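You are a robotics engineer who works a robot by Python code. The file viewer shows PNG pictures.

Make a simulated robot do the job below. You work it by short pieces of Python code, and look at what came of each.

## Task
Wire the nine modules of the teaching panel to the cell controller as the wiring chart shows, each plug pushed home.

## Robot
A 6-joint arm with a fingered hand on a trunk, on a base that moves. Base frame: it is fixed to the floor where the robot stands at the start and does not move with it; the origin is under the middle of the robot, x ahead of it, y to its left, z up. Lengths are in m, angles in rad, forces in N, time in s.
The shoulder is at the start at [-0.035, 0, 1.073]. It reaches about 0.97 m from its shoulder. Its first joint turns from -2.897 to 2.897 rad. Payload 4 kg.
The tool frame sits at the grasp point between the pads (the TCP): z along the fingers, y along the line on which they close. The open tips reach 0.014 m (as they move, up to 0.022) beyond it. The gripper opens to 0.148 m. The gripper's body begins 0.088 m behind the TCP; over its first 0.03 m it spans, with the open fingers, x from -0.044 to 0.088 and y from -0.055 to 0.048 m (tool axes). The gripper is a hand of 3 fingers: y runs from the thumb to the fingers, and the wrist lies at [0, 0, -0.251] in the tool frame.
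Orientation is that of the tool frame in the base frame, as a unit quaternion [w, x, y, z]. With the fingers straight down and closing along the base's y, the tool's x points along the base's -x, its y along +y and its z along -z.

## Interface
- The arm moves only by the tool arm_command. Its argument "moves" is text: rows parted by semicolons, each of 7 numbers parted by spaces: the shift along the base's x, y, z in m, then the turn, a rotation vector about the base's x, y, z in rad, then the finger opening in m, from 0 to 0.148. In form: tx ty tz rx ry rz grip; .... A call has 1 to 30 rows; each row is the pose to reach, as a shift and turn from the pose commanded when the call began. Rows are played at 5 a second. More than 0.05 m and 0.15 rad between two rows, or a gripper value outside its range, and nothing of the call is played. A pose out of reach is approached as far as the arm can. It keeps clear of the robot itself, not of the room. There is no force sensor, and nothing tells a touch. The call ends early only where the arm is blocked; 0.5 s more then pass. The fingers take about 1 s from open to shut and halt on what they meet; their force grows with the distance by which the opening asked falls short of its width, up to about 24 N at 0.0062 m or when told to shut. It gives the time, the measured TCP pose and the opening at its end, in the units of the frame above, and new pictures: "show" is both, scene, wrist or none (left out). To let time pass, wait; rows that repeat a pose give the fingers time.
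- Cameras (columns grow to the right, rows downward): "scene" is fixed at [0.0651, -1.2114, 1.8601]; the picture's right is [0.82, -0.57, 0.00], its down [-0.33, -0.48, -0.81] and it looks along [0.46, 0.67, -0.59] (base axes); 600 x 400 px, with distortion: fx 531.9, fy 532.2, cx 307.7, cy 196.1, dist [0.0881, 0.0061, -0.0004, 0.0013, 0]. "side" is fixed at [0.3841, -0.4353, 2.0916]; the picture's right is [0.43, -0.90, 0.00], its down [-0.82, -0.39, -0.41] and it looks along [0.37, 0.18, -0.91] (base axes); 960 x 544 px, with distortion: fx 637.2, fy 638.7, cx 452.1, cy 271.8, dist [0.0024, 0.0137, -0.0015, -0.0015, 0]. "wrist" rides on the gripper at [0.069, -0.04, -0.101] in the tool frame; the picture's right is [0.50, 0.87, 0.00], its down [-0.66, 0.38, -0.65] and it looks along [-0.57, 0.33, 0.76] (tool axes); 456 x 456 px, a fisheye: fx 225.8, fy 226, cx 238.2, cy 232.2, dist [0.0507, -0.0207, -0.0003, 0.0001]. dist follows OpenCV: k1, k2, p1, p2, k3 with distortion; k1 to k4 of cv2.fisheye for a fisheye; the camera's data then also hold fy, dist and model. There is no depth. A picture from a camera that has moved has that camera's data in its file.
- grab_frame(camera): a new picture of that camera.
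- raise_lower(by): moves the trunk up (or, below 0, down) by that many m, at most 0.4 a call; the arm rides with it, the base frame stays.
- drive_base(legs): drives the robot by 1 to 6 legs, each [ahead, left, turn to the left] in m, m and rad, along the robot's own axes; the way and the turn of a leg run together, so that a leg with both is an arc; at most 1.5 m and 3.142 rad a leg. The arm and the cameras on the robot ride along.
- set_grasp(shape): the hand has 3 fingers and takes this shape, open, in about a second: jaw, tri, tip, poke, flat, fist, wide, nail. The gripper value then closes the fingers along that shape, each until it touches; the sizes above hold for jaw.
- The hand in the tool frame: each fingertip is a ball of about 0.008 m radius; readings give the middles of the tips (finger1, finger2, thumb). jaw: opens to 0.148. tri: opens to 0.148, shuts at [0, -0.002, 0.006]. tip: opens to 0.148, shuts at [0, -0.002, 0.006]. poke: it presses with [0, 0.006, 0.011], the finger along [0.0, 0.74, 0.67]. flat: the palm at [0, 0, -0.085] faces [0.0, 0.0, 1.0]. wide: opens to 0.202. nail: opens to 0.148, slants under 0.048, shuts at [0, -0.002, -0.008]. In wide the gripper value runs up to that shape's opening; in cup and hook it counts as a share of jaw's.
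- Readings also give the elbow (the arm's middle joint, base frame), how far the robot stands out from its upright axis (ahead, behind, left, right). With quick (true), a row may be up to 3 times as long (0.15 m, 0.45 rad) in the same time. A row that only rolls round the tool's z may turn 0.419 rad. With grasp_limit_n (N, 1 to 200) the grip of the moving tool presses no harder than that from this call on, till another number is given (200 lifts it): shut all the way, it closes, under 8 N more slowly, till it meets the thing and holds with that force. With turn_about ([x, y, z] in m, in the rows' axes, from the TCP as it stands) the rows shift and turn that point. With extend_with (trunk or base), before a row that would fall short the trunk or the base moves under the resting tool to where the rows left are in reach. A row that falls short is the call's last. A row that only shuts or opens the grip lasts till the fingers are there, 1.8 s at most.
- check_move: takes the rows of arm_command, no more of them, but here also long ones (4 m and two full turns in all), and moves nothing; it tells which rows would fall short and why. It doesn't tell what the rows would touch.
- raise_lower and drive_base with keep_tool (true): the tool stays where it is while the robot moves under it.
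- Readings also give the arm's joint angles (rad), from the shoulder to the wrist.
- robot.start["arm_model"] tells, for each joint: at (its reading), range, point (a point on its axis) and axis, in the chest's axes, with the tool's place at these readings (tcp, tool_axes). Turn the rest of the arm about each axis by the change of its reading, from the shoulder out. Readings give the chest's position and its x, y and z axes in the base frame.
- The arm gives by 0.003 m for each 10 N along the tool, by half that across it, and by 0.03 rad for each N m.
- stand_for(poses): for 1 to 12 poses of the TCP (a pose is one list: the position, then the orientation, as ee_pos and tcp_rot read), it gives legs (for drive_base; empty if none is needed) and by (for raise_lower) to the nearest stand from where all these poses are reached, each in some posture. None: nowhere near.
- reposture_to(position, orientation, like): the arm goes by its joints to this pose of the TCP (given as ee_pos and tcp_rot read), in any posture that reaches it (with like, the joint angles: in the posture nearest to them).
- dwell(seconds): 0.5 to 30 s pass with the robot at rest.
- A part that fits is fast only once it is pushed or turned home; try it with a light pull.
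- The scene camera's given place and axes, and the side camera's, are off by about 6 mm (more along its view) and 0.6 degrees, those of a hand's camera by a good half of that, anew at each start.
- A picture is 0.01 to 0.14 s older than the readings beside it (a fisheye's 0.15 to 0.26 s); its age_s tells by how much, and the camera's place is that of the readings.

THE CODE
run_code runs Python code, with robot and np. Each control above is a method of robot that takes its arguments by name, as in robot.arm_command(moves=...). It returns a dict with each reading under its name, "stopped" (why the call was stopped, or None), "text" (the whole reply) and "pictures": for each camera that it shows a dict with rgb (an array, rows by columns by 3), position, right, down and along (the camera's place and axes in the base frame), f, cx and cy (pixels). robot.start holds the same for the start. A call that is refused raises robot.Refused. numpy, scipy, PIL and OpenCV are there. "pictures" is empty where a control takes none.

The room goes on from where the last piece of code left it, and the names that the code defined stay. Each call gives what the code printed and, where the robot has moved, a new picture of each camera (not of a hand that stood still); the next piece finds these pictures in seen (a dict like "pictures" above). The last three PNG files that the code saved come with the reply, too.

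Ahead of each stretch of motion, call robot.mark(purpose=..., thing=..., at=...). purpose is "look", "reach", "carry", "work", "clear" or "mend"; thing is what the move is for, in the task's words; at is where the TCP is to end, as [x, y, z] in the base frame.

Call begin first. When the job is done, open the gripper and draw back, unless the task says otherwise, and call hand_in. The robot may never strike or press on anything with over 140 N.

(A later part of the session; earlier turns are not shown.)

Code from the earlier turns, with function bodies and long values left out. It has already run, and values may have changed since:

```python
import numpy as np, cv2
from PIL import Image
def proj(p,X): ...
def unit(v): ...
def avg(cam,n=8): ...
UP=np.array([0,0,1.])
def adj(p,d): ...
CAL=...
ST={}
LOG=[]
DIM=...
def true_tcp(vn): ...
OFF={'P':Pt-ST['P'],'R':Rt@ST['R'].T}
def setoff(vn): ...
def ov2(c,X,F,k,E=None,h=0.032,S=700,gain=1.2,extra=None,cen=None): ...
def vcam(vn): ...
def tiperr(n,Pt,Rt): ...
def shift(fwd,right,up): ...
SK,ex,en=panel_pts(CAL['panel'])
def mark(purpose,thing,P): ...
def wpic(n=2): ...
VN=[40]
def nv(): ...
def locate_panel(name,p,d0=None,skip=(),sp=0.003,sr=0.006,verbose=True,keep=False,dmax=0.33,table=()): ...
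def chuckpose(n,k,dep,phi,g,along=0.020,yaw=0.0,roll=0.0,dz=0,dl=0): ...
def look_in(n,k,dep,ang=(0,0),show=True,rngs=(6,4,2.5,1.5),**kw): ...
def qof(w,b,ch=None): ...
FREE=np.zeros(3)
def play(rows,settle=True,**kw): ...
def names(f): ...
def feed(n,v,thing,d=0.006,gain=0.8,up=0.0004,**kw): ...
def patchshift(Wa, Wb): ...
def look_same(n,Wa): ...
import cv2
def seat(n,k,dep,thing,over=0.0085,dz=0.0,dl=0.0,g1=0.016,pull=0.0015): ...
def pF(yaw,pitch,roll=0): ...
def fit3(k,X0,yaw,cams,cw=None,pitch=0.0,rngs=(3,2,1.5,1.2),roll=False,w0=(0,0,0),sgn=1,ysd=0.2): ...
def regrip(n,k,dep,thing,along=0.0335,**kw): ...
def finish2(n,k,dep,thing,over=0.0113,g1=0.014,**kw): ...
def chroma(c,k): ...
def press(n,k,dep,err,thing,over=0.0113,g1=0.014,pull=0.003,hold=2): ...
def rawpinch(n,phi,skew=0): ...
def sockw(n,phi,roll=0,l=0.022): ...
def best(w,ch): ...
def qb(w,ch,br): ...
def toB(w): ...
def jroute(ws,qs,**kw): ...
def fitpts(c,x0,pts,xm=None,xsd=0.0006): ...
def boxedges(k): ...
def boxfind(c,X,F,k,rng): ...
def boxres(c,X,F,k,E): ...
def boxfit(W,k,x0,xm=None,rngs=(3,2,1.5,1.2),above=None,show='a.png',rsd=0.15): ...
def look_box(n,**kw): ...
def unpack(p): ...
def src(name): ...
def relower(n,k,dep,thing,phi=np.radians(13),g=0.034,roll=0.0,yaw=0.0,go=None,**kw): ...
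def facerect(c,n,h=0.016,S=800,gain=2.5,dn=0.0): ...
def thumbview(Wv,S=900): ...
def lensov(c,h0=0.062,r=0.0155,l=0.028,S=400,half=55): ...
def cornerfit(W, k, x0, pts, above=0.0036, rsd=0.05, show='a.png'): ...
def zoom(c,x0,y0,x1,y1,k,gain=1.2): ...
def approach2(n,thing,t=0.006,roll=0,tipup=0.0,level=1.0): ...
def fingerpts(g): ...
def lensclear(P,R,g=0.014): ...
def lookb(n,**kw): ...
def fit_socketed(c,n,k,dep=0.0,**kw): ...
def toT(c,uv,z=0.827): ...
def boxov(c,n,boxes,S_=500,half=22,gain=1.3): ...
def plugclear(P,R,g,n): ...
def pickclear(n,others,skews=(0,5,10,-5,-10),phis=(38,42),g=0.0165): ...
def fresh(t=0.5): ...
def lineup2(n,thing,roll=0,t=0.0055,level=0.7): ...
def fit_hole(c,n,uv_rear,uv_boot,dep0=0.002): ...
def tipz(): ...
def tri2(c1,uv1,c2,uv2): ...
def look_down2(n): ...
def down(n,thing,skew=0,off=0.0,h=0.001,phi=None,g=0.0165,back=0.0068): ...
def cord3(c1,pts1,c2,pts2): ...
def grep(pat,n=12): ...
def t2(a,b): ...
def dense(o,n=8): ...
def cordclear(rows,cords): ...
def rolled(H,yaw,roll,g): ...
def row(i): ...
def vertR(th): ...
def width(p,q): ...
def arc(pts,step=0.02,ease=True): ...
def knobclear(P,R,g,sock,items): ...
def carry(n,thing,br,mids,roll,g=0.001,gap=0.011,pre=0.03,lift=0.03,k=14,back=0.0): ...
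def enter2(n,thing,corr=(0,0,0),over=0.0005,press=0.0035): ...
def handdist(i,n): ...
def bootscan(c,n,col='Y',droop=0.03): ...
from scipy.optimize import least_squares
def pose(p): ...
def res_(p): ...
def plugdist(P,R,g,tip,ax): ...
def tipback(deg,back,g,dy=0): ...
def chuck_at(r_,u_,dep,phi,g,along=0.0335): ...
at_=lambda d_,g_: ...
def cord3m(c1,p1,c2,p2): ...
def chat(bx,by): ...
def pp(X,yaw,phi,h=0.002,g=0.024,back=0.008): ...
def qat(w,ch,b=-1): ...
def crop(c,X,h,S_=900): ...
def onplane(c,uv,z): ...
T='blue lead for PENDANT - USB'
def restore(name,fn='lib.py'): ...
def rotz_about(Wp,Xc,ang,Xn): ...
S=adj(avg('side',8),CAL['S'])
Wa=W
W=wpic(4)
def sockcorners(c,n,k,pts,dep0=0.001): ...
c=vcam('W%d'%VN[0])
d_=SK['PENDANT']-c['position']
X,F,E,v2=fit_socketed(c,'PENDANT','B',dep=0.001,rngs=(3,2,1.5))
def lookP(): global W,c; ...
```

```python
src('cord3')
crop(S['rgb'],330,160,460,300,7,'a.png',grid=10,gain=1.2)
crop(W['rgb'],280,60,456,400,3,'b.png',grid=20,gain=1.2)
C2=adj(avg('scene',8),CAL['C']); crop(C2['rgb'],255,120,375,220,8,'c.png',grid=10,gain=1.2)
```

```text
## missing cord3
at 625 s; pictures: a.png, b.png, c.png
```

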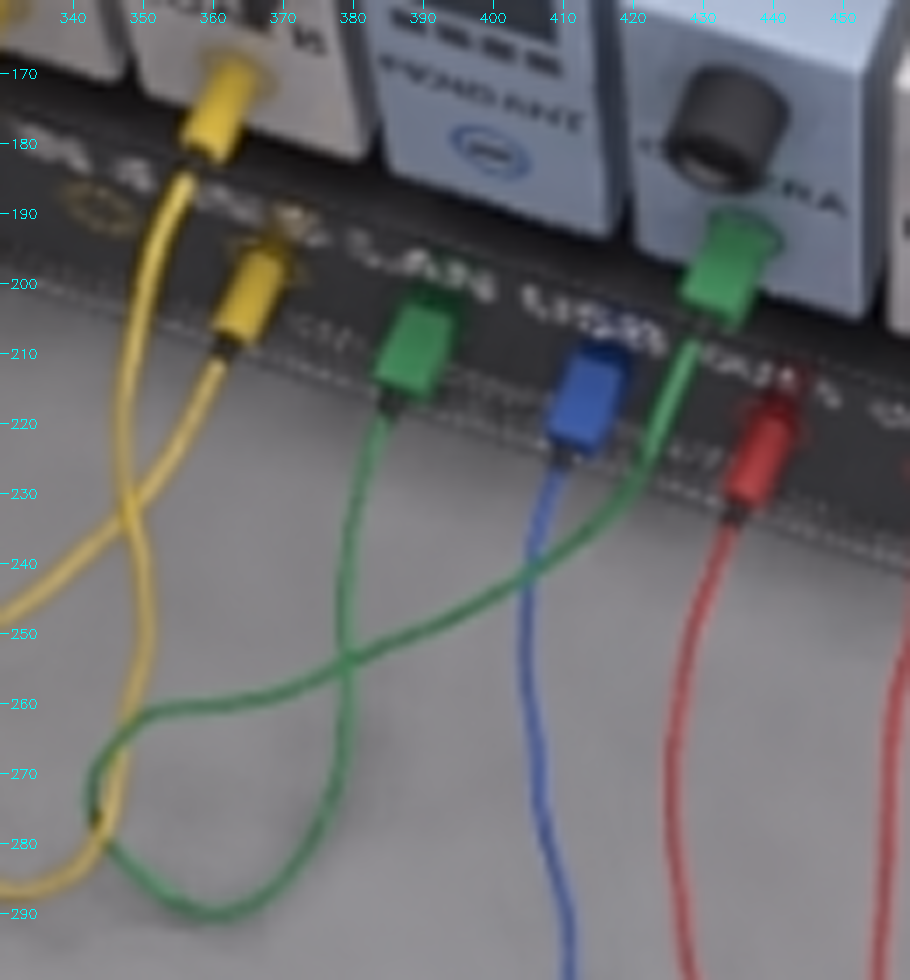

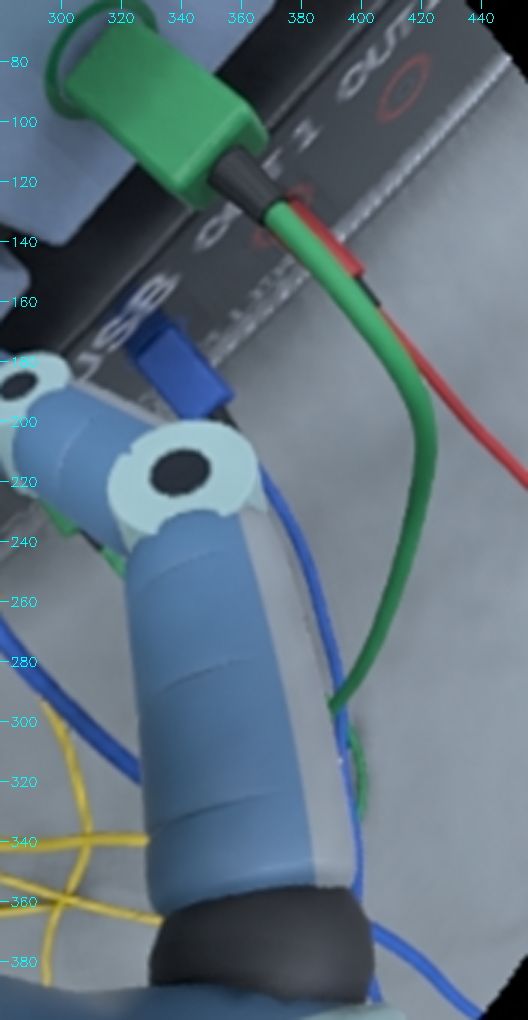

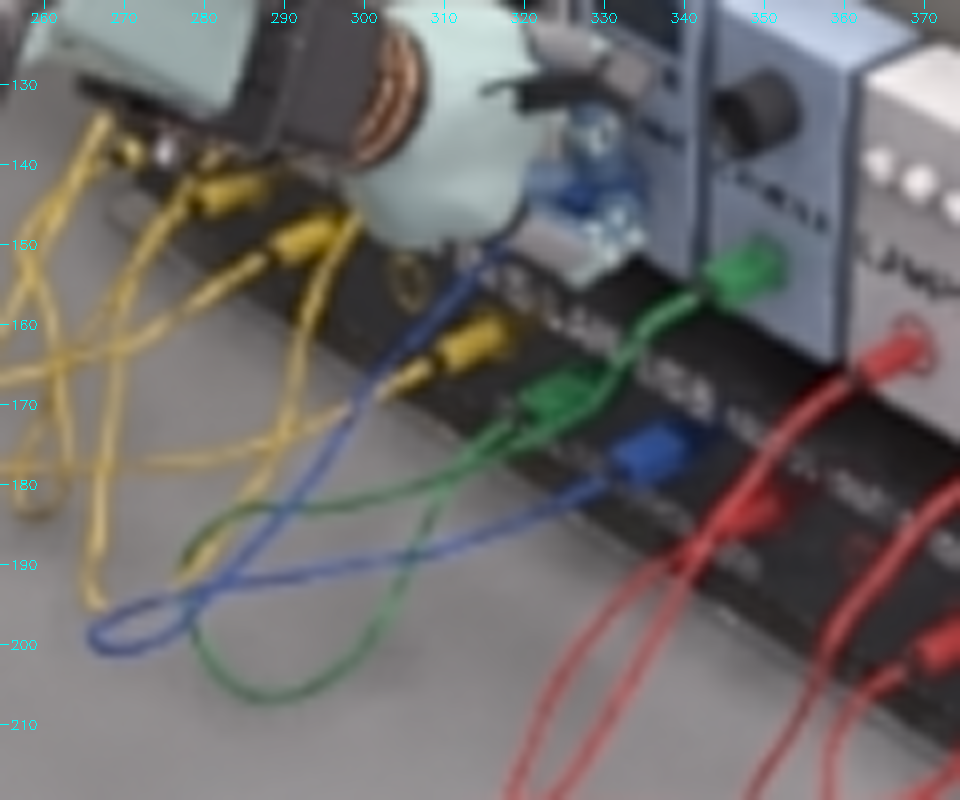

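```python
cG=cord3(S,[(428.5,209),(425,218),(421,228),(413,236),(402,243),(390,250),(378,254.5),(365,260),(351,262)],C2,[(341,156.5),(336,160),(333,164),(329,169.5),(322,174),(311,179.5),(300,182),(290,183),(283,184)])
print(np.round(cG,3).tolist())
cY=cord3(S,[(356,185),(352,194),(349,205),(347,220),(348,232),(350.5,245),(349,260)],C2,[(304,139),(299,146),(295,154),(292,163),(290,173),(287,180),(283,186),(277,193)])
print(np.round(cY,3).tolist())
sv=dict(OFF); OFF['P']=np.zeros(3); OFF['R']=np.eye(3)
for rl in (0,-15,15,-30,30):
    Bc=chuckpose('PENDANT','B',0.0035,np.radians(13),0.03,along=0.040,roll=np.radians(rl)); Bp=(Bc[0]+en*0.014,Bc[1],0.008)
    print(rl,cordclear([Bc,Bp],[dense(cG),dense(cY)]).tolist(),np.round(qof(Bc,-1),2))
OFF.update(sv)
```

```text
[[0.92, -0.129, 1.005, 0.1], [0.901, -0.131, 1.001, 0.1], [0.885, -0.129, 0.985, 0.1], [0.873, -0.116, 0.961, 0.1], [0.858, -0.098, 0.941, 0.1], [0.842, -0.077, 0.921, 0.2], [0.827, -0.055, 0.908, 0.2], [0.807, -0.034, 0.899, 0.1], [0.796, -0.005, 0.883, 0.1]]
[[0.908, 0.027, 1.001, 5.0], [0.885, 0.023, 1.004, 0.0], [0.868, 0.023, 0.987, 0.1], [0.849, 0.021, 0.959, 0.1], [0.833, 0.013, 0.94, 0.1], [0.819, 0.004, 0.913, 0.1], [0.798, 0.001, 0.885, 0.1]]
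0 [[83, 17, 160, 26], [73, 18, 154, 26]] [-0.73  0.64  0.    1.74  0.82 -0.92  2.6 ]
-15 [[97, 22, 151, 29], [88, 22, 145, 31]] [-0.75  0.66  0.    1.71  0.9  -0.96  2.28]
15 [[70, 14, 165, 26], [60, 18, 160, 25]] [-0.71  0.63  0.    1.77  0.71 -0.9   2.92]
-30 [[111, 30, 141, 36], [103, 27, 134, 39]] [-0.77  0.69  0.    1.67  0.96 -1.02  1.99]
30 [[57, 13, 167, 32], [46, 19, 163, 28]] [-0.68  0.62  0.    1.8   0.6  -0.91 -3.02]
at 625 s; pictures: none, as the robot has not moved
```

```python
v,err=regrip('PENDANT','B',0.0035,T,along=0.040,go=0.020)
fresh(); v=look_in('PENDANT','B',0.0035,rngs=(5,3,2,1.5)); c=vcam('W%d'%VN[0]); Image.fromarray(facerect(c,'PENDANT',S=800,gain=1.5)).save('c.png')
Pt,Rt=true_tcp('W%d'%VN[0]); m=Pt+Rt@np.array([0,0,0.004])-SK['PENDANT']; print('chuck right/up/behind face',np.round(np.array([m@ex,m[2],-m@en])*1e3,1),err)
```

```text
adjust 0
rows 4 clear table/panel/chart/wall [0.156 0.008 0.321 0.66 ]
 margin 0.41 max dq [0.03 0.04 0.   0.08 0.36 0.15 0.38] end q [-0.74  0.64  0.    1.74  0.82 -0.93  2.6 ]
t 626.8 err [-0.4  0.  -0.1] [ 3.  0. -1.] gap 0.03 tips [[19.6, 12.3, 6.1], [-20.2, 12.0, 6.2], [0.2, -22.5, 6.1]] q [-0.74, 0.64, 0.0, 1.75, 0.82, -0.93, 2.6]
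true-cmd mm [-1.1 -1.  -0. ] mrad [2.5 2.3 0.6]
PENDANT depth 4.11 (sd 0.89) shoulder gap 3.89 | axis right -0.6 up 5.7 | off 0.00 -0.00 | n 31 med 0.15
   in hand [ 1.1 -6.3 32.6] [18.8  0.6 -0.1]
chuck off axis right/up [-0.9 -1.7] behind shoulder 42.9
true-cmd mm [-0.8 -1.8 -0. ] mrad [ 2.5  1.3 -0.4]
PENDANT depth 1.12 (sd 1.27) shoulder gap 6.88 | axis right -3.2 up 3.0 | off 0.08 -0.07 | n 41 med 0.27
   in hand [ 1.4 -6.1 29.4] [16.1  3.3  0. ]
chuck right/up/behind face [-0.1 -1.4 46.7] [-0.0009 -0.0017  0.0029]
at 628 s; pictures: scene, wrist, side, a.png, c.png
```

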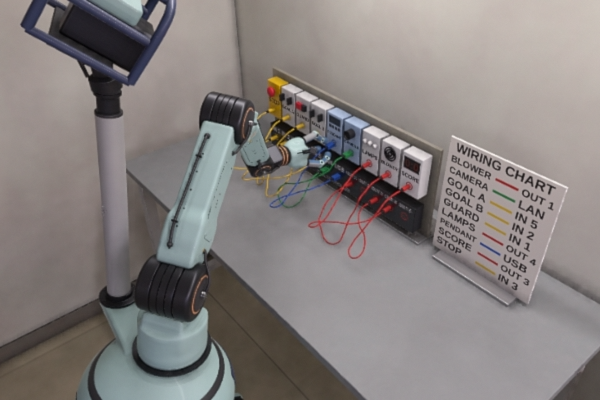

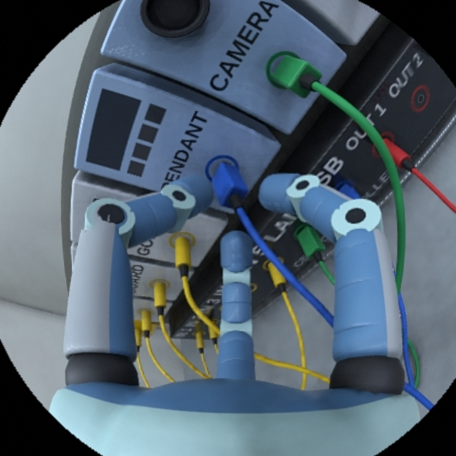

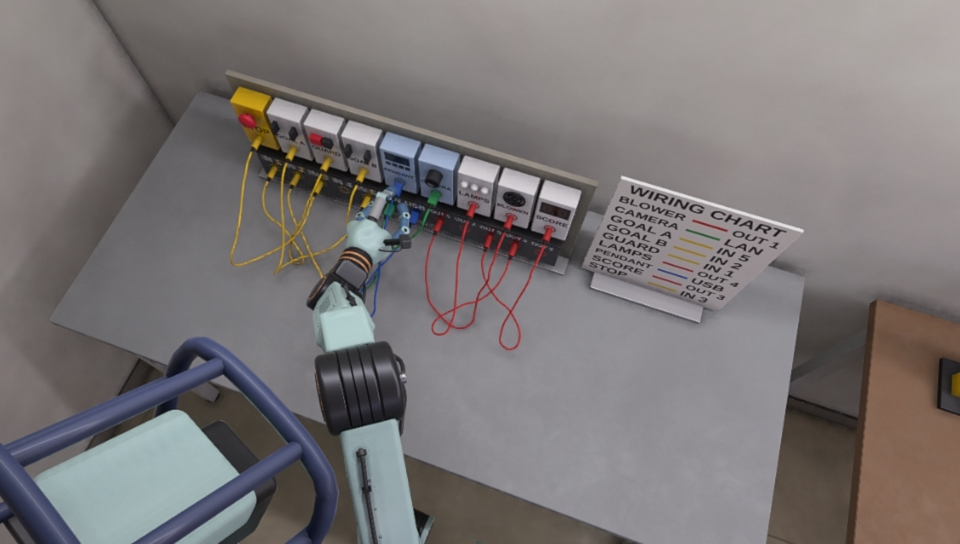

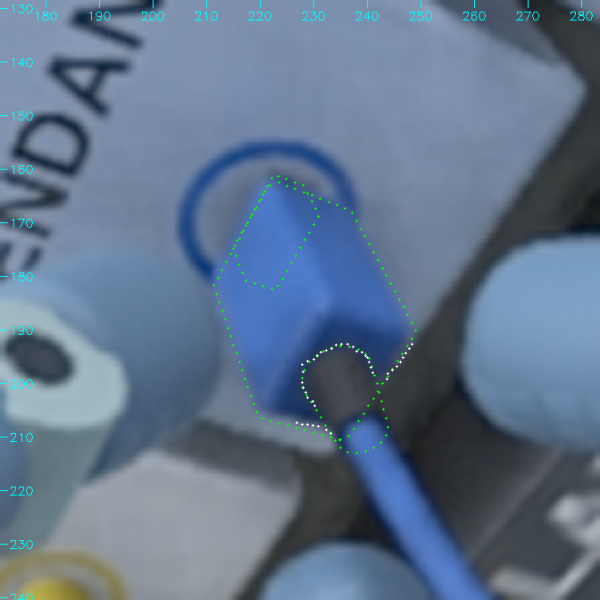

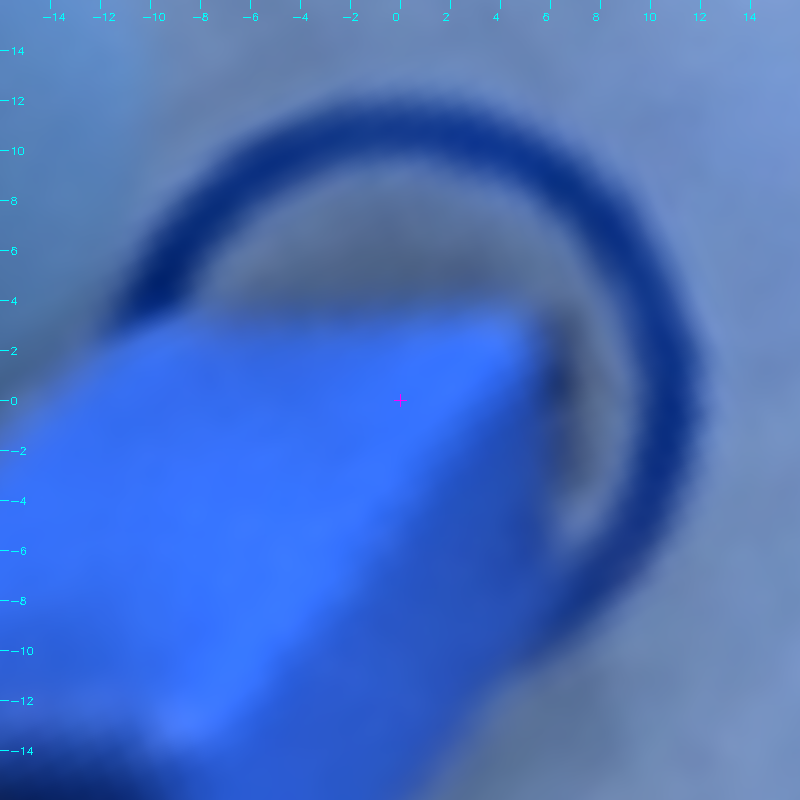

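```python
err=np.array([-0.0003,-0.0015,0.0021]); dep=0.0035; n='PENDANT'; k='B'
f0=OFF['P']@en; d=DIM[k]['pl']-dep+0.0150; S0=shift(err[2],-err[0],-err[1])
rows=[(S0[0],S0[1],0.010),(S0[0],S0[1],0.0)]+[(S0[0]+en*d*t,S0[1],0.0) for t in (0.25,0.55,0.8,1.0,1.0)]
mark('work',T,rows[-1][0]); play(rows,grasp_limit_n=200); robot.grab_frame(camera='wrist')
v=look_in(n,k,DIM[k]['pl'],rngs=(5,3,2,1.5)); print('load mm %.1f'%((f0-OFF['P']@en)*1e3))
c=vcam('W%d'%VN[0]); Image.fromarray(facerect(c,'PENDANT',S=800,gain=1.5)).save('c.png'); d_=SK['PENDANT']-c['position']; print('slopes',d_@ex/(d_@en),d_[2]/(d_@en))
```

```text
t 630.1 err [-14.2  -2.6   1.2] [ 1.  2. -5.] gap 0.0007 tips [[7.0, 3.1, 6.2], [-8.3, 3.8, 5.7], [0.2, -7.3, 5.8]] q [-0.73, 0.65, 0.0, 1.71, 0.83, -0.9, 2.58]
true-cmd mm [-15.6  -3.6   1. ] mrad [ 1.6  4.1 -3.7]
PENDANT outline fit failed
   in hand [-0.6 -4.9 29.8] [13.2  0.2 -0.1]
load mm 14.9
slopes -0.503687079351243 -0.45498159242172065
at 630 s; pictures: scene, wrist, side, a.png, c.png
```

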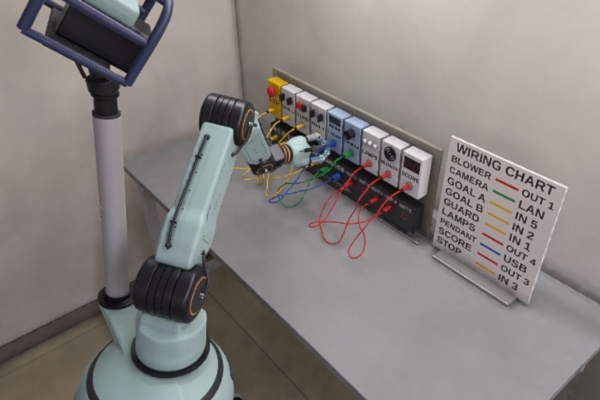

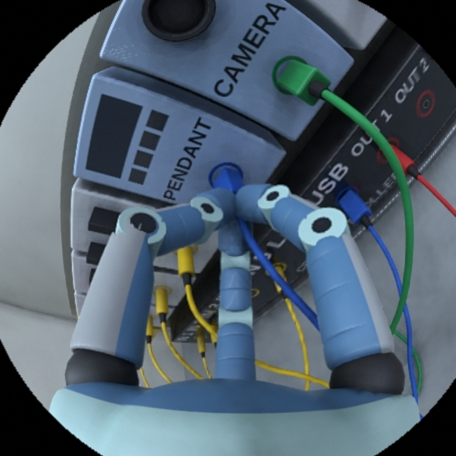

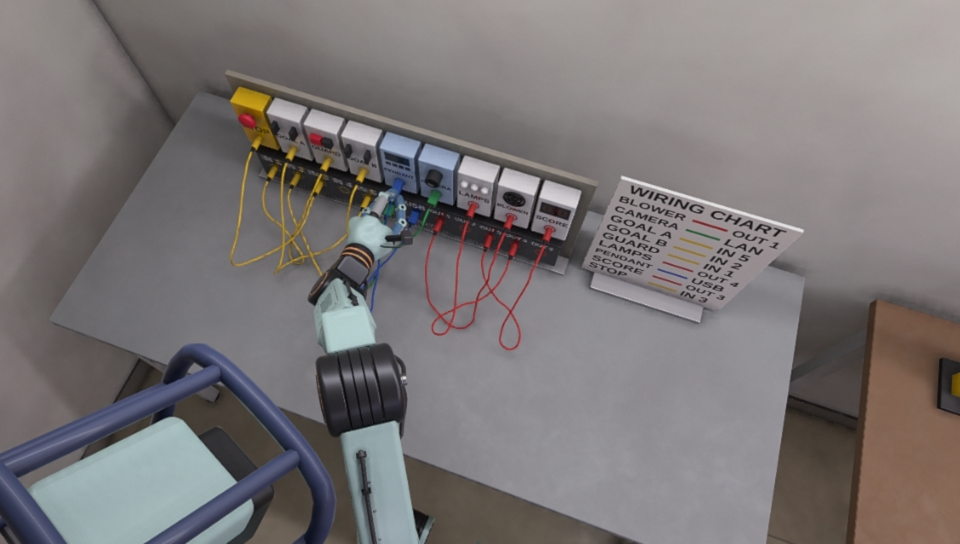

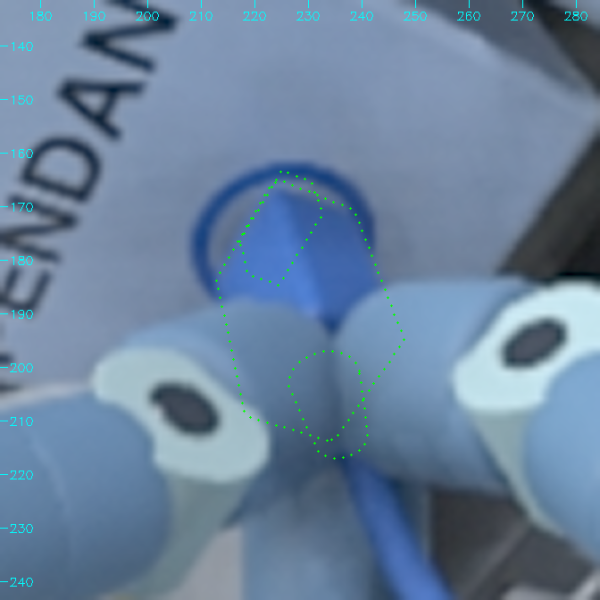

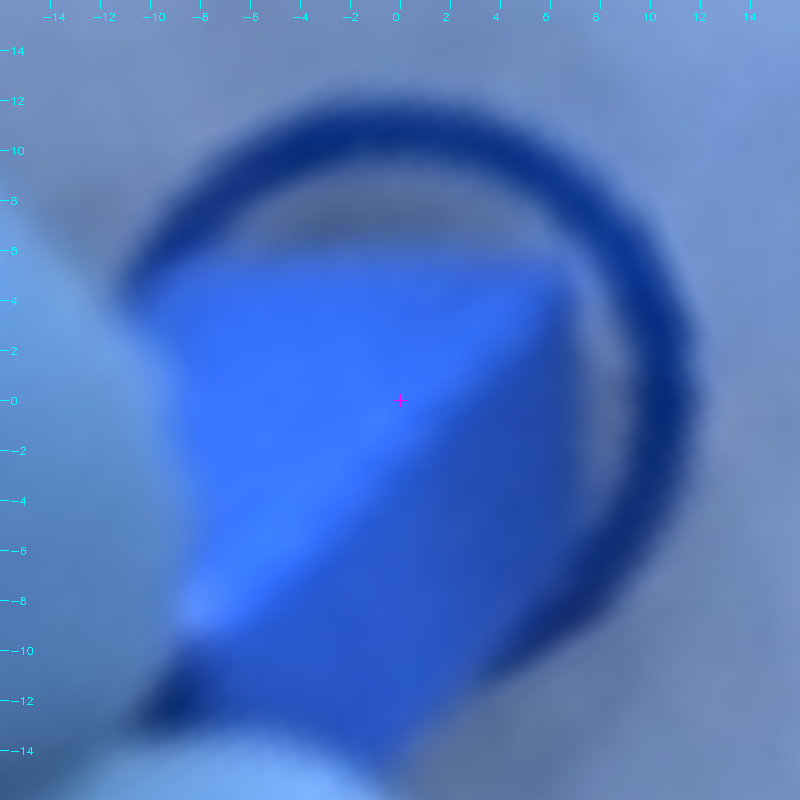

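```python
src('vcam'); src('true_tcp'); src('nv')
res=[]
for i in range(1,VN[0]+1):
    try:
        cc_=vcam('W%d'%i); Pt,Rt=true_tcp('W%d'%i)
    except Exception as e: continue
    m=Pt+Rt@np.array([0,0,0.004])-SK['USB']
    if np.linalg.norm(m)<0.06: print(i,np.round(np.array([m@ex,m[2],-m@en])*1e3,1),'pitch %.0f'%np.degrees(-np.arcsin(Rt[2,2])),'rgb' in cc_)
for j in range(145,159): L_=LOG[j]; print(j,L_[3]['time'],np.round(L_[0],4),L_[2],np.round((np.array(L_[3]['ee_pos'])-L_[0])*1e3,1),L_[3]['finger_gap'])
Pt,Rt=true_tcp('W%d'%VN[0]); m=Pt+Rt@np.array([0,0,0.004])-SK['PENDANT']; print(VN[0],np.round(np.array([m@ex,m[2],-m@en])*1e3,1))
```

```text
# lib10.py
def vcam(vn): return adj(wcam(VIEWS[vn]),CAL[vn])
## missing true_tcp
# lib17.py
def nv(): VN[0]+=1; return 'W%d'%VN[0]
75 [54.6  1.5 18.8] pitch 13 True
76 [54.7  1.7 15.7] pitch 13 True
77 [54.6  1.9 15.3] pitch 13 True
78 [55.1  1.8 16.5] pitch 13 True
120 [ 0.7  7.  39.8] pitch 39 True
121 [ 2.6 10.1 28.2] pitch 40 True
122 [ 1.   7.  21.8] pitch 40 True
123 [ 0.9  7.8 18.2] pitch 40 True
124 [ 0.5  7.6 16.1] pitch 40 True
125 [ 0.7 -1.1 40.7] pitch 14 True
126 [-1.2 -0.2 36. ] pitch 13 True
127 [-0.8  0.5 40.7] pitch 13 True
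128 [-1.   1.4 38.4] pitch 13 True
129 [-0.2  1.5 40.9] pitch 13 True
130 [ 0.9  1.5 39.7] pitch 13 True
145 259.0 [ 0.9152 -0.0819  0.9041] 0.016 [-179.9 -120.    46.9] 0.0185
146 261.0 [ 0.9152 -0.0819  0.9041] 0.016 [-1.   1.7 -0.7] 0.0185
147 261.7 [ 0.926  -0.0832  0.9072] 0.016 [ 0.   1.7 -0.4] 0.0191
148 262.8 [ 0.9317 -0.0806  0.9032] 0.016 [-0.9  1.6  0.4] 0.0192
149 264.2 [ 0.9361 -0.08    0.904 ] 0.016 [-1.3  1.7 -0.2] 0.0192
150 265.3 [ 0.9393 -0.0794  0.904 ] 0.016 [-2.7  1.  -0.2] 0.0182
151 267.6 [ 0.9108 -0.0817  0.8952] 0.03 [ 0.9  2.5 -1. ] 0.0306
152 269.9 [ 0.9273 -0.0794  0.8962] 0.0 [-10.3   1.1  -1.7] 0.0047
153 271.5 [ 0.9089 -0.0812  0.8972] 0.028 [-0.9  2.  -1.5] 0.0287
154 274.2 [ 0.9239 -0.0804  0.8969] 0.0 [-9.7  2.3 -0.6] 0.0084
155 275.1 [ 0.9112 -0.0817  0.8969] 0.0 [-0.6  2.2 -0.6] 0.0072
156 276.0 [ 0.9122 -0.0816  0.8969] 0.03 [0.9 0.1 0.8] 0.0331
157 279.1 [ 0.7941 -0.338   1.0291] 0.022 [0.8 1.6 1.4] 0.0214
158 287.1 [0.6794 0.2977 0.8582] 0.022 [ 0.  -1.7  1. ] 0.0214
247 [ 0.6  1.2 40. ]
at 630 s; pictures: none, as the robot has not moved
```

```python
def rectim(c,n,h=0.016,S_=320):
    u=np.linspace(-h,h,S_); U_,V_=np.meshgrid(u,-u); P=SK[n]+U_[...,None]*ex+V_[...,None]*UP
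    uv=proj(c,P.reshape(-1,3)).reshape(S_,S_,2).astype(np.float32)
    return cv2.remap(np.asarray(c['rgb'],np.float32),uv[...,0],uv[...,1],cv2.INTER_CUBIC),u*1e3
def shoulder(c,n):
    im,u=rectim(c,n); f=im[...,2]-(im[...,0]+im[...,1])/2*1.0
    def edge(p,t):
        g=-np.gradient(cv2.GaussianBlur(p[:,None],(1,0),0,sigmaY=3)[:,0]); i=np.argmax(g); w=np.clip(g-0.5*g[i],0,None)*(np.abs(t-t[i])<1.2); return float((w*t).sum()/w.sum())
    sel=(u>1.5)&(u<8.4); top=edge(f[::-1][:,(u>-4)&(u<2)].mean(1)[sel],u[sel])
    sel=(u>3.5)&(u<9.2); rt=edge(f[::-1][(u>-3.5)&(u<0.5)].mean(0)[sel],u[sel])
    d_=SK[n]-c['position']; return round(top,2),round(rt,2),round(d_[2]/(d_@en),2),round(d_@ex/(d_@en),2)
ims=[]
for i,n_ in [(125,'USB'),(126,'USB'),(127,'USB'),(128,'USB'),(129,'USB'),(130,'USB'),(246,'PENDANT'),(247,'PENDANT')]:
    cc_=vcam('W%d'%i); ims.append(facerect(cc_,n_,S=400,gain=2.5 if n_=='USB' else 1.5)); print(i,n_,shoulder(cc_,n_))
Image.fromarray(np.vstack([np.hstack(ims[:4]),np.hstack(ims[4:])])).save('a.png')
```

```text
125 USB (2.83, 5.91, np.float64(-0.44), np.float64(-0.51))
126 USB (3.87, 7.19, np.float64(-0.46), np.float64(-0.5))
127 USB (5.62, 7.28, np.float64(-0.44), np.float64(-0.49))
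128 USB (5.89, 7.43, np.float64(-0.46), np.float64(-0.5))
129 USB (5.96, 7.6, np.float64(-0.45), np.float64(-0.49))
130 USB (6.04, 7.36, np.float64(-0.45), np.float64(-0.51))
246 PENDANT (3.28, 5.88, np.float64(-0.41), np.float64(-0.48))
247 PENDANT (5.84, 7.02, np.float64(-0.45), np.float64(-0.5))
at 630 s; pictures: a.png
```

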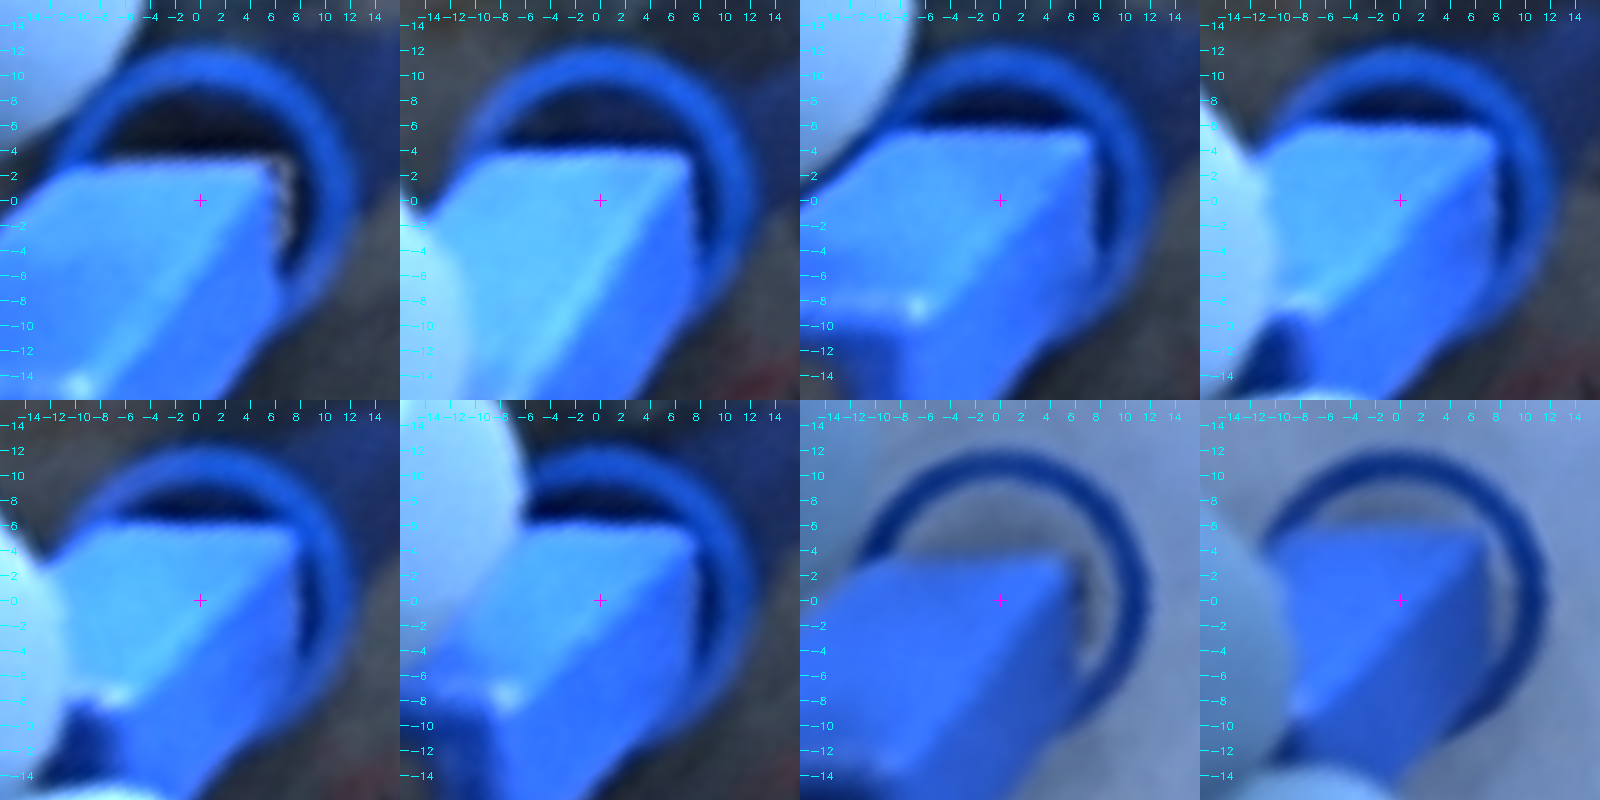

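```python
load=f0-OFF['P']@en; B=shift(-load-0.003,0,0); Bh=shift(-load*0.6,0,0); mark('work',T+' (light pull)',B[0]); play([Bh,B]); fresh()
W=wpic(4); vn=nv(); locate_panel(vn,W,verbose=False); Pt,Rt=setoff(vn); c=vcam(vn); print('pull mm %.1f'%((OFF['P']@en-f0)*1000))
m=Pt+Rt@np.array([0,0,0.004])-SK['PENDANT']; print(np.round(np.array([m@ex,m[2],-m@en])*1e3,1),shoulder(c,'PENDANT'))
Image.fromarray(facerect(c,'PENDANT',S=800,gain=1.5)).save('c.png')
```

```text
t 631.0 err [ 2.1 -0.2  1.2] [ 3. -2. -5.] gap 0.0005 tips [[6.8, 1.9, 6.0], [-8.3, 3.8, 5.7], [0.0, -7.6, 5.3]] q [-0.73, 0.64, 0.0, 1.74, 0.82, -0.92, 2.59]
true-cmd mm [ 1.5 -2.5  0.7] mrad [ 3.1 -2.4 -2.8]
pull mm 2.3
[ 1.2  0.8 40.6] (5.71, 7.08, np.float64(-0.44), np.float64(-0.51))
at 632 s; pictures: scene, wrist, side, c.png
```

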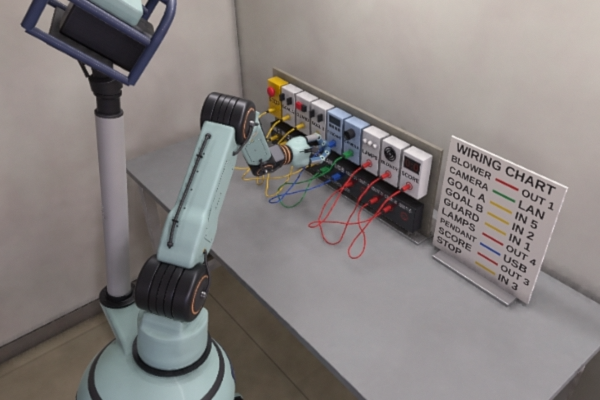

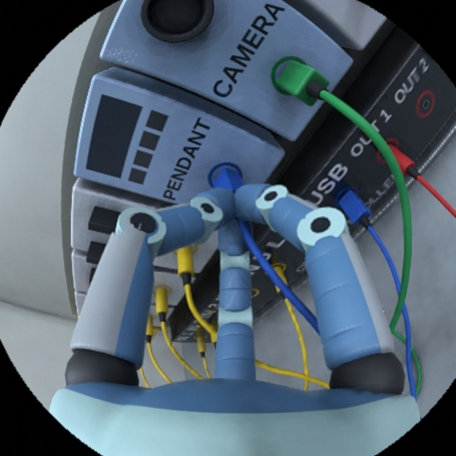

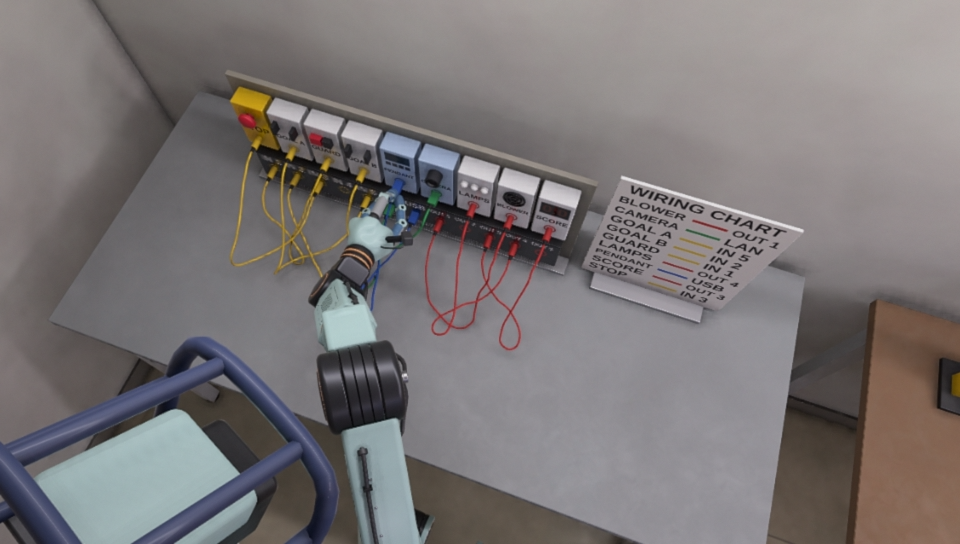

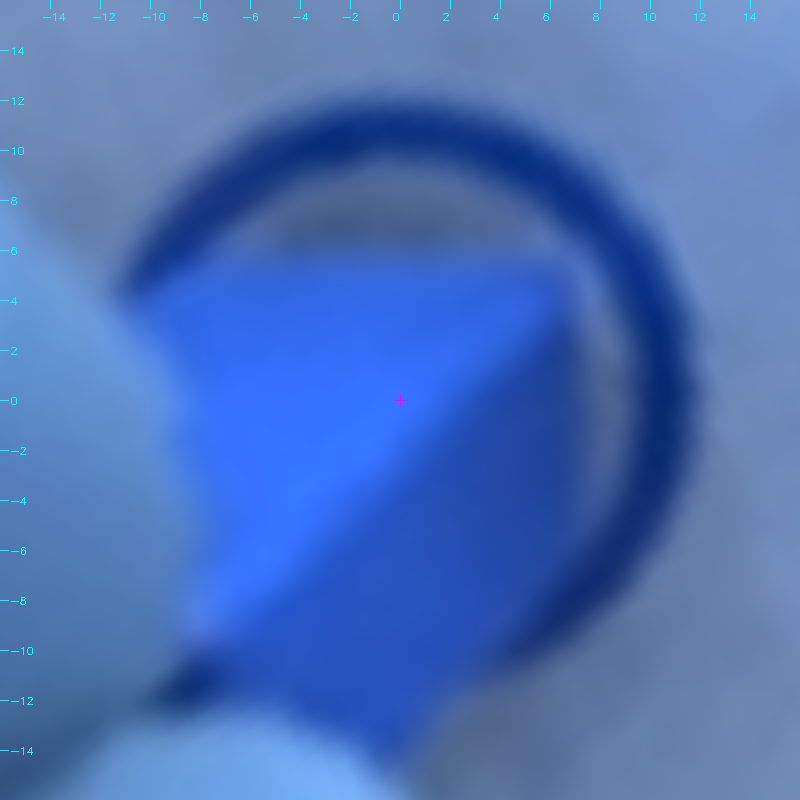

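```python
A=(ST['P']+en*0.0015,ST['R'].copy(),0.030); mark('clear',T,A[0]); play([A,A]); fresh()
W=wpic(6); vn=nv(); locate_panel(vn,W,verbose=False); Pt,Rt=setoff(vn); c=vcam(vn)
m=Pt+Rt@np.array([0,0,0.004])-SK['PENDANT']; print(np.round(np.array([m@ex,m[2],-m@en])*1e3,1),shoulder(c,'PENDANT'))
X,F,E,v=fit_socketed(c,'PENDANT','B',dep=0.008,rngs=(4,2.5,1.5))
ims=[facerect(vcam('W127'),'USB',h=0.024,S=600),facerect(vcam('W130'),'USB',h=0.024,S=600),facerect(c,'PENDANT',h=0.024,S=600,gain=1.5)]
Image.fromarray(np.hstack(ims)).save('a.png')
S=adj(avg('side',16),CAL['S']); crop(S['rgb'],375,165,455,235,14,'b.png',grid=10,gain=1.2)
for n_,col in (('PENDANT','B'),('USB','B'),('CAMERA','G'),('LAN','G')):
    try: print(n_,bootscan(S,n_,col))
    except Exception as e: print(n_,'ERR',repr(e))
```

```text
t 632.4 err [ 0.6 -0.7 -0.2] [ 2.  1. -4.] gap 0.0306 tips [[19.5, 12.3, 5.5], [-20.3, 11.9, 6.2], [0.8, -25.3, 5.4]] q [-0.73, 0.64, 0.0, 1.73, 0.82, -0.92, 2.59]
true-cmd mm [ 0.1 -2.5 -0.6] mrad [ 2.2  0.6 -1.5]
[ 1.  -0.4 40.6] (5.64, 6.97, np.float64(-0.44), np.float64(-0.51))
PENDANT depth 7.08 (sd 2.83) shoulder gap 0.92 | axis right -0.8 up 0.6 | off 0.00 0.00 | n 27 med 0.15
PENDANT (np.float64(25.200000000000035), np.float64(30.600000000000048))
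USB (np.float64(24.60000000000003), np.float64(29.40000000000005))
CAMERA (np.float64(25.400000000000034), np.float64(33.400000000000055))
LAN (np.float64(25.600000000000037), np.float64(38.00000000000007))
at 633 s; pictures: scene, wrist, side, a.png, b.png
```

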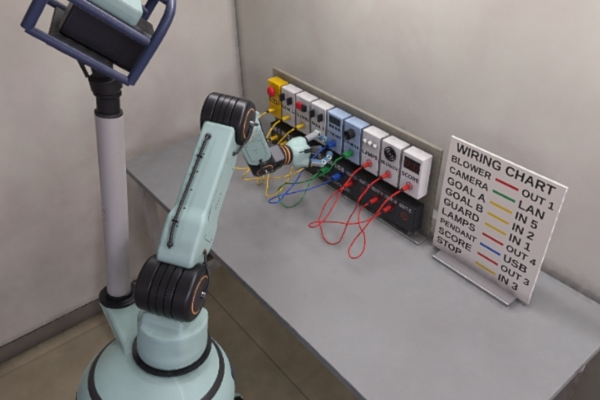

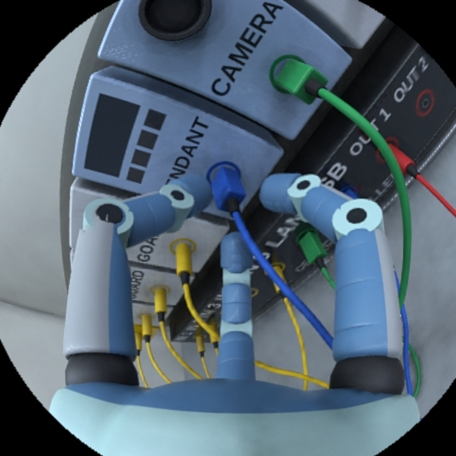

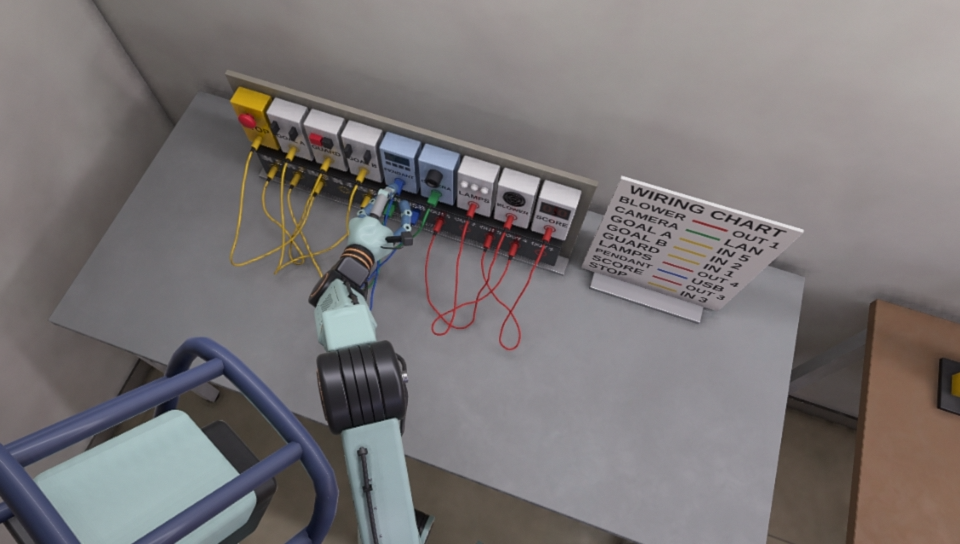

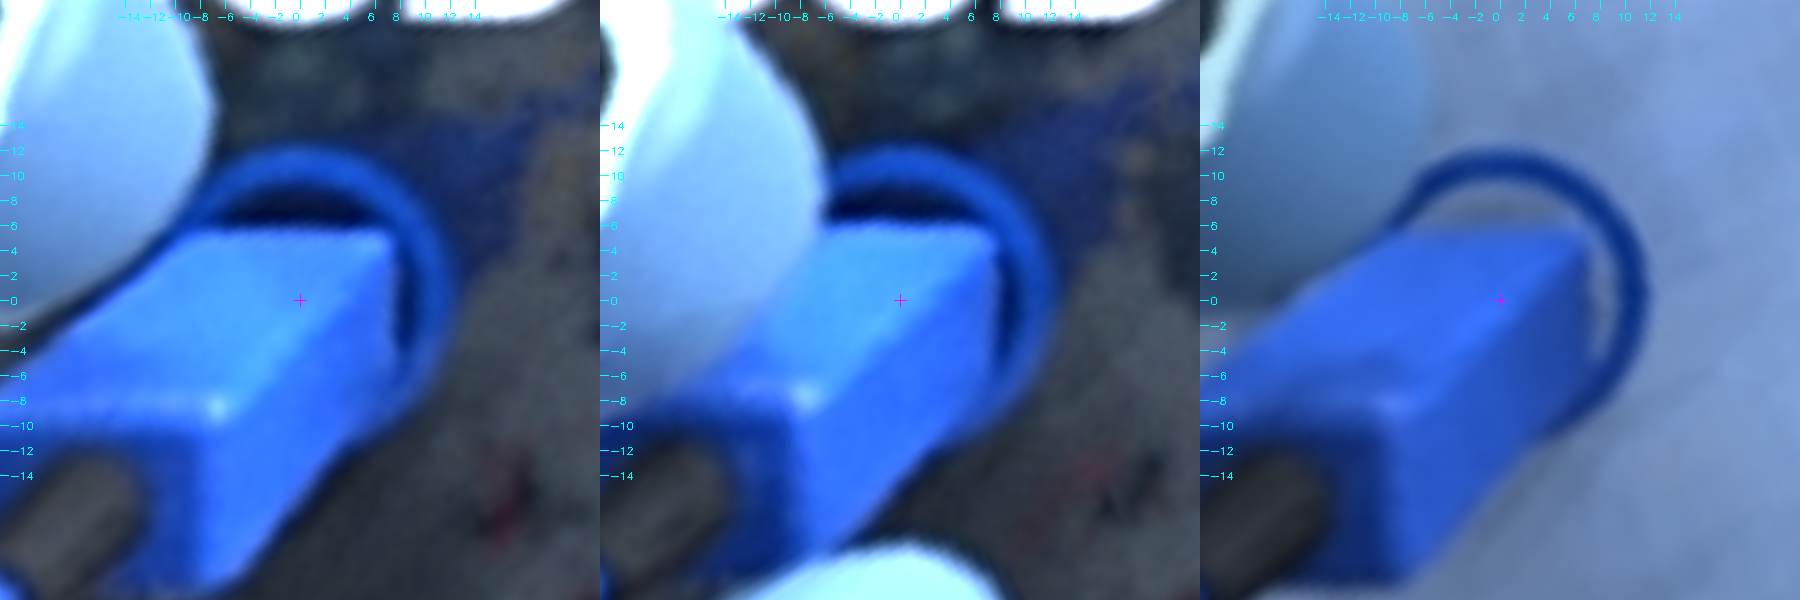

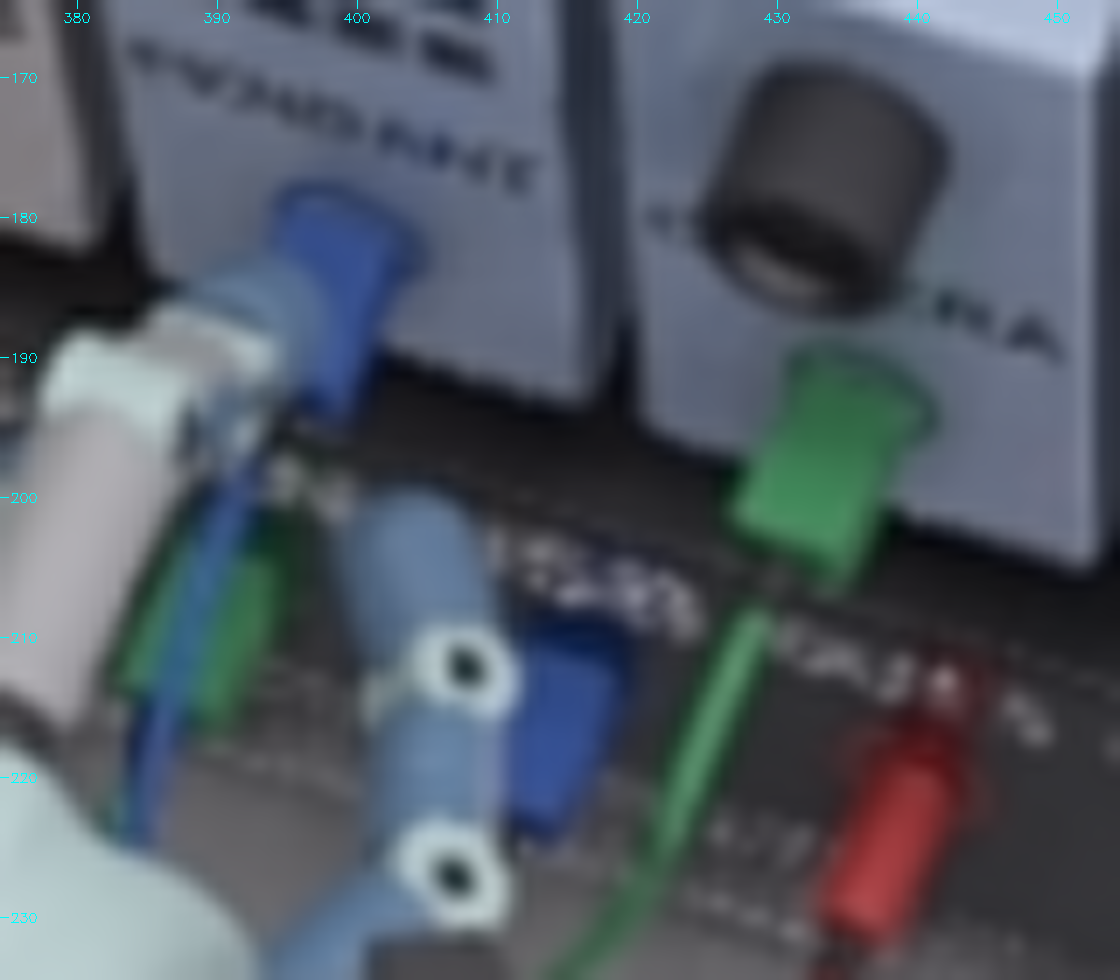

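```python
def lin_edges(c,n,rng_t=(2.5,8.4),rng_r=(4.5,9.2)):
    cl=dict(c); a=np.asarray(c['rgb'],np.float32)/255; cl['rgb']=np.where(a<0.04045,a/12.92,((a+0.055)/1.055)**2.4).astype(np.float32)
    im,u=rectim(cl,n); im=im[::-1]; out=[]
    for prof,(lo,hi) in ((im[:,(u>-3)&(u<3)].mean(1),rng_t),(im[(u>-3.5)&(u<0.5)].mean(0),rng_r)):
        row=[]
        for wv in ([1,0,0],[0,1,0],[0,0,1],[.299,.587,.114]):
            p=prof@np.array(wv); g=np.abs(np.gradient(p)); g=g*((u>lo)&(u<hi)); i=np.argmax(g); w=np.clip(g-0.5*g[i],0,None)*(np.abs(u-u[i])<1.2); row.append((round(float((w*u).sum()/w.sum()),2),round(float(g[i]*100),1)))
        out.append(row)
    return out
for i,n_ in [(127,'USB'),(128,'USB'),(129,'USB'),(130,'USB'),(247,'PENDANT'),(248,'PENDANT'),(249,'PENDANT')]:
    o_=lin_edges(vcam('W%d'%i),n_); print(i,n_,'top',o_[0],'right',o_[1])
# ring widths as a measure of the bias
for i,n_ in [(130,'USB'),(249,'PENDANT')]:
    im,u=rectim(vcam('W%d'%i),n_); p=im[::-1][:,(u>-1.5)&(u<1.5)].mean(1); print(n_,[(round(t,1),)+tuple(np.round(p[j]).astype(int).tolist()) for j,t in enumerate(u.tolist()) if t>3 and t<14 and j%5==0])
```

```text
127 USB top [(5.43, 0.1), (5.32, 0.3), (5.25, 1.4), (5.31, 0.4)] right [(7.54, 0.1), (7.46, 0.2), (7.37, 0.7), (7.45, 0.2)]
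128 USB top [(5.69, 0.1), (5.63, 0.4), (5.57, 1.8), (5.62, 0.5)] right [(7.88, 0.1), (7.77, 0.2), (7.62, 0.6), (7.74, 0.2)]
129 USB top [(5.78, 0.1), (5.71, 0.4), (5.63, 2.0), (5.69, 0.5)] right [(7.98, 0.1), (7.88, 0.2), (7.79, 0.7), (7.87, 0.2)]
130 USB top [(5.8, 0.1), (5.72, 0.4), (5.66, 2.0), (5.71, 0.5)] right [(7.79, 0.1), (7.6, 0.1), (7.47, 0.5), (7.58, 0.2)]
247 PENDANT top [(5.47, 0.1), (7.61, 0.1), (5.74, 1.1), (5.96, 0.1)] right [(8.96, 0.3), (8.98, 0.4), (8.97, 0.5), (8.97, 0.3)]
248 PENDANT top [(7.38, 0.1), (7.66, 0.1), (5.57, 1.0), (5.73, 0.1)] right [(8.98, 0.2), (8.99, 0.3), (8.99, 0.4), (8.99, 0.3)]
249 PENDANT top [(7.37, 0.1), (7.68, 0.1), (5.49, 0.8), (7.72, 0.1)] right [(9.0, 0.3), (9.02, 0.4), (9.04, 0.4), (9.01, 0.4)]
USB [(3.1, 29, 67, 153), (3.6, 30, 68, 153), (4.1, 32, 69, 153), (4.6, 34, 70, 152), (5.1, 35, 67, 142), (5.6, 28, 55, 118), (6.1, 16, 36, 85), (6.6, 4, 18, 53), (7.1, 0, 9, 33), (7.6, 2, 9, 28), (8.1, 4, 11, 29), (8.6, 4, 13, 36), (9.1, 5, 17, 47), (9.6, 7, 23, 62), (10.1, 8, 29, 75), (10.6, 8, 32, 82), (11.1, 9, 33, 83), (11.6, 11, 31, 77), (12.1, 9, 25, 62), (12.6, 6, 18, 43), (13.1, 7, 15, 31), (13.6, 9, 15, 26)]
PENDANT [(3.1, 33, 69, 154), (3.6, 34, 69, 153), (4.1, 34, 69, 151), (4.6, 36, 69, 146), (5.1, 39, 68, 138), (5.6, 43, 68, 127), (6.1, 47, 69, 115), (6.6, 50, 68, 105), (7.1, 52, 69, 99), (7.6, 56, 72, 101), (8.1, 59, 76, 106), (8.6, 59, 78, 111), (9.1, 52, 73, 111), (9.6, 36, 59, 104), (10.1, 19, 43, 95), (10.6, 10, 36, 92), (11.1, 14, 40, 96), (11.6, 28, 53, 105), (12.1, 47, 70, 116), (12.6, 63, 85, 125), (13.1, 70, 91, 127), (13.6, 71, 92, 125)]
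at 633 s; pictures: none, as the robot has not moved
```

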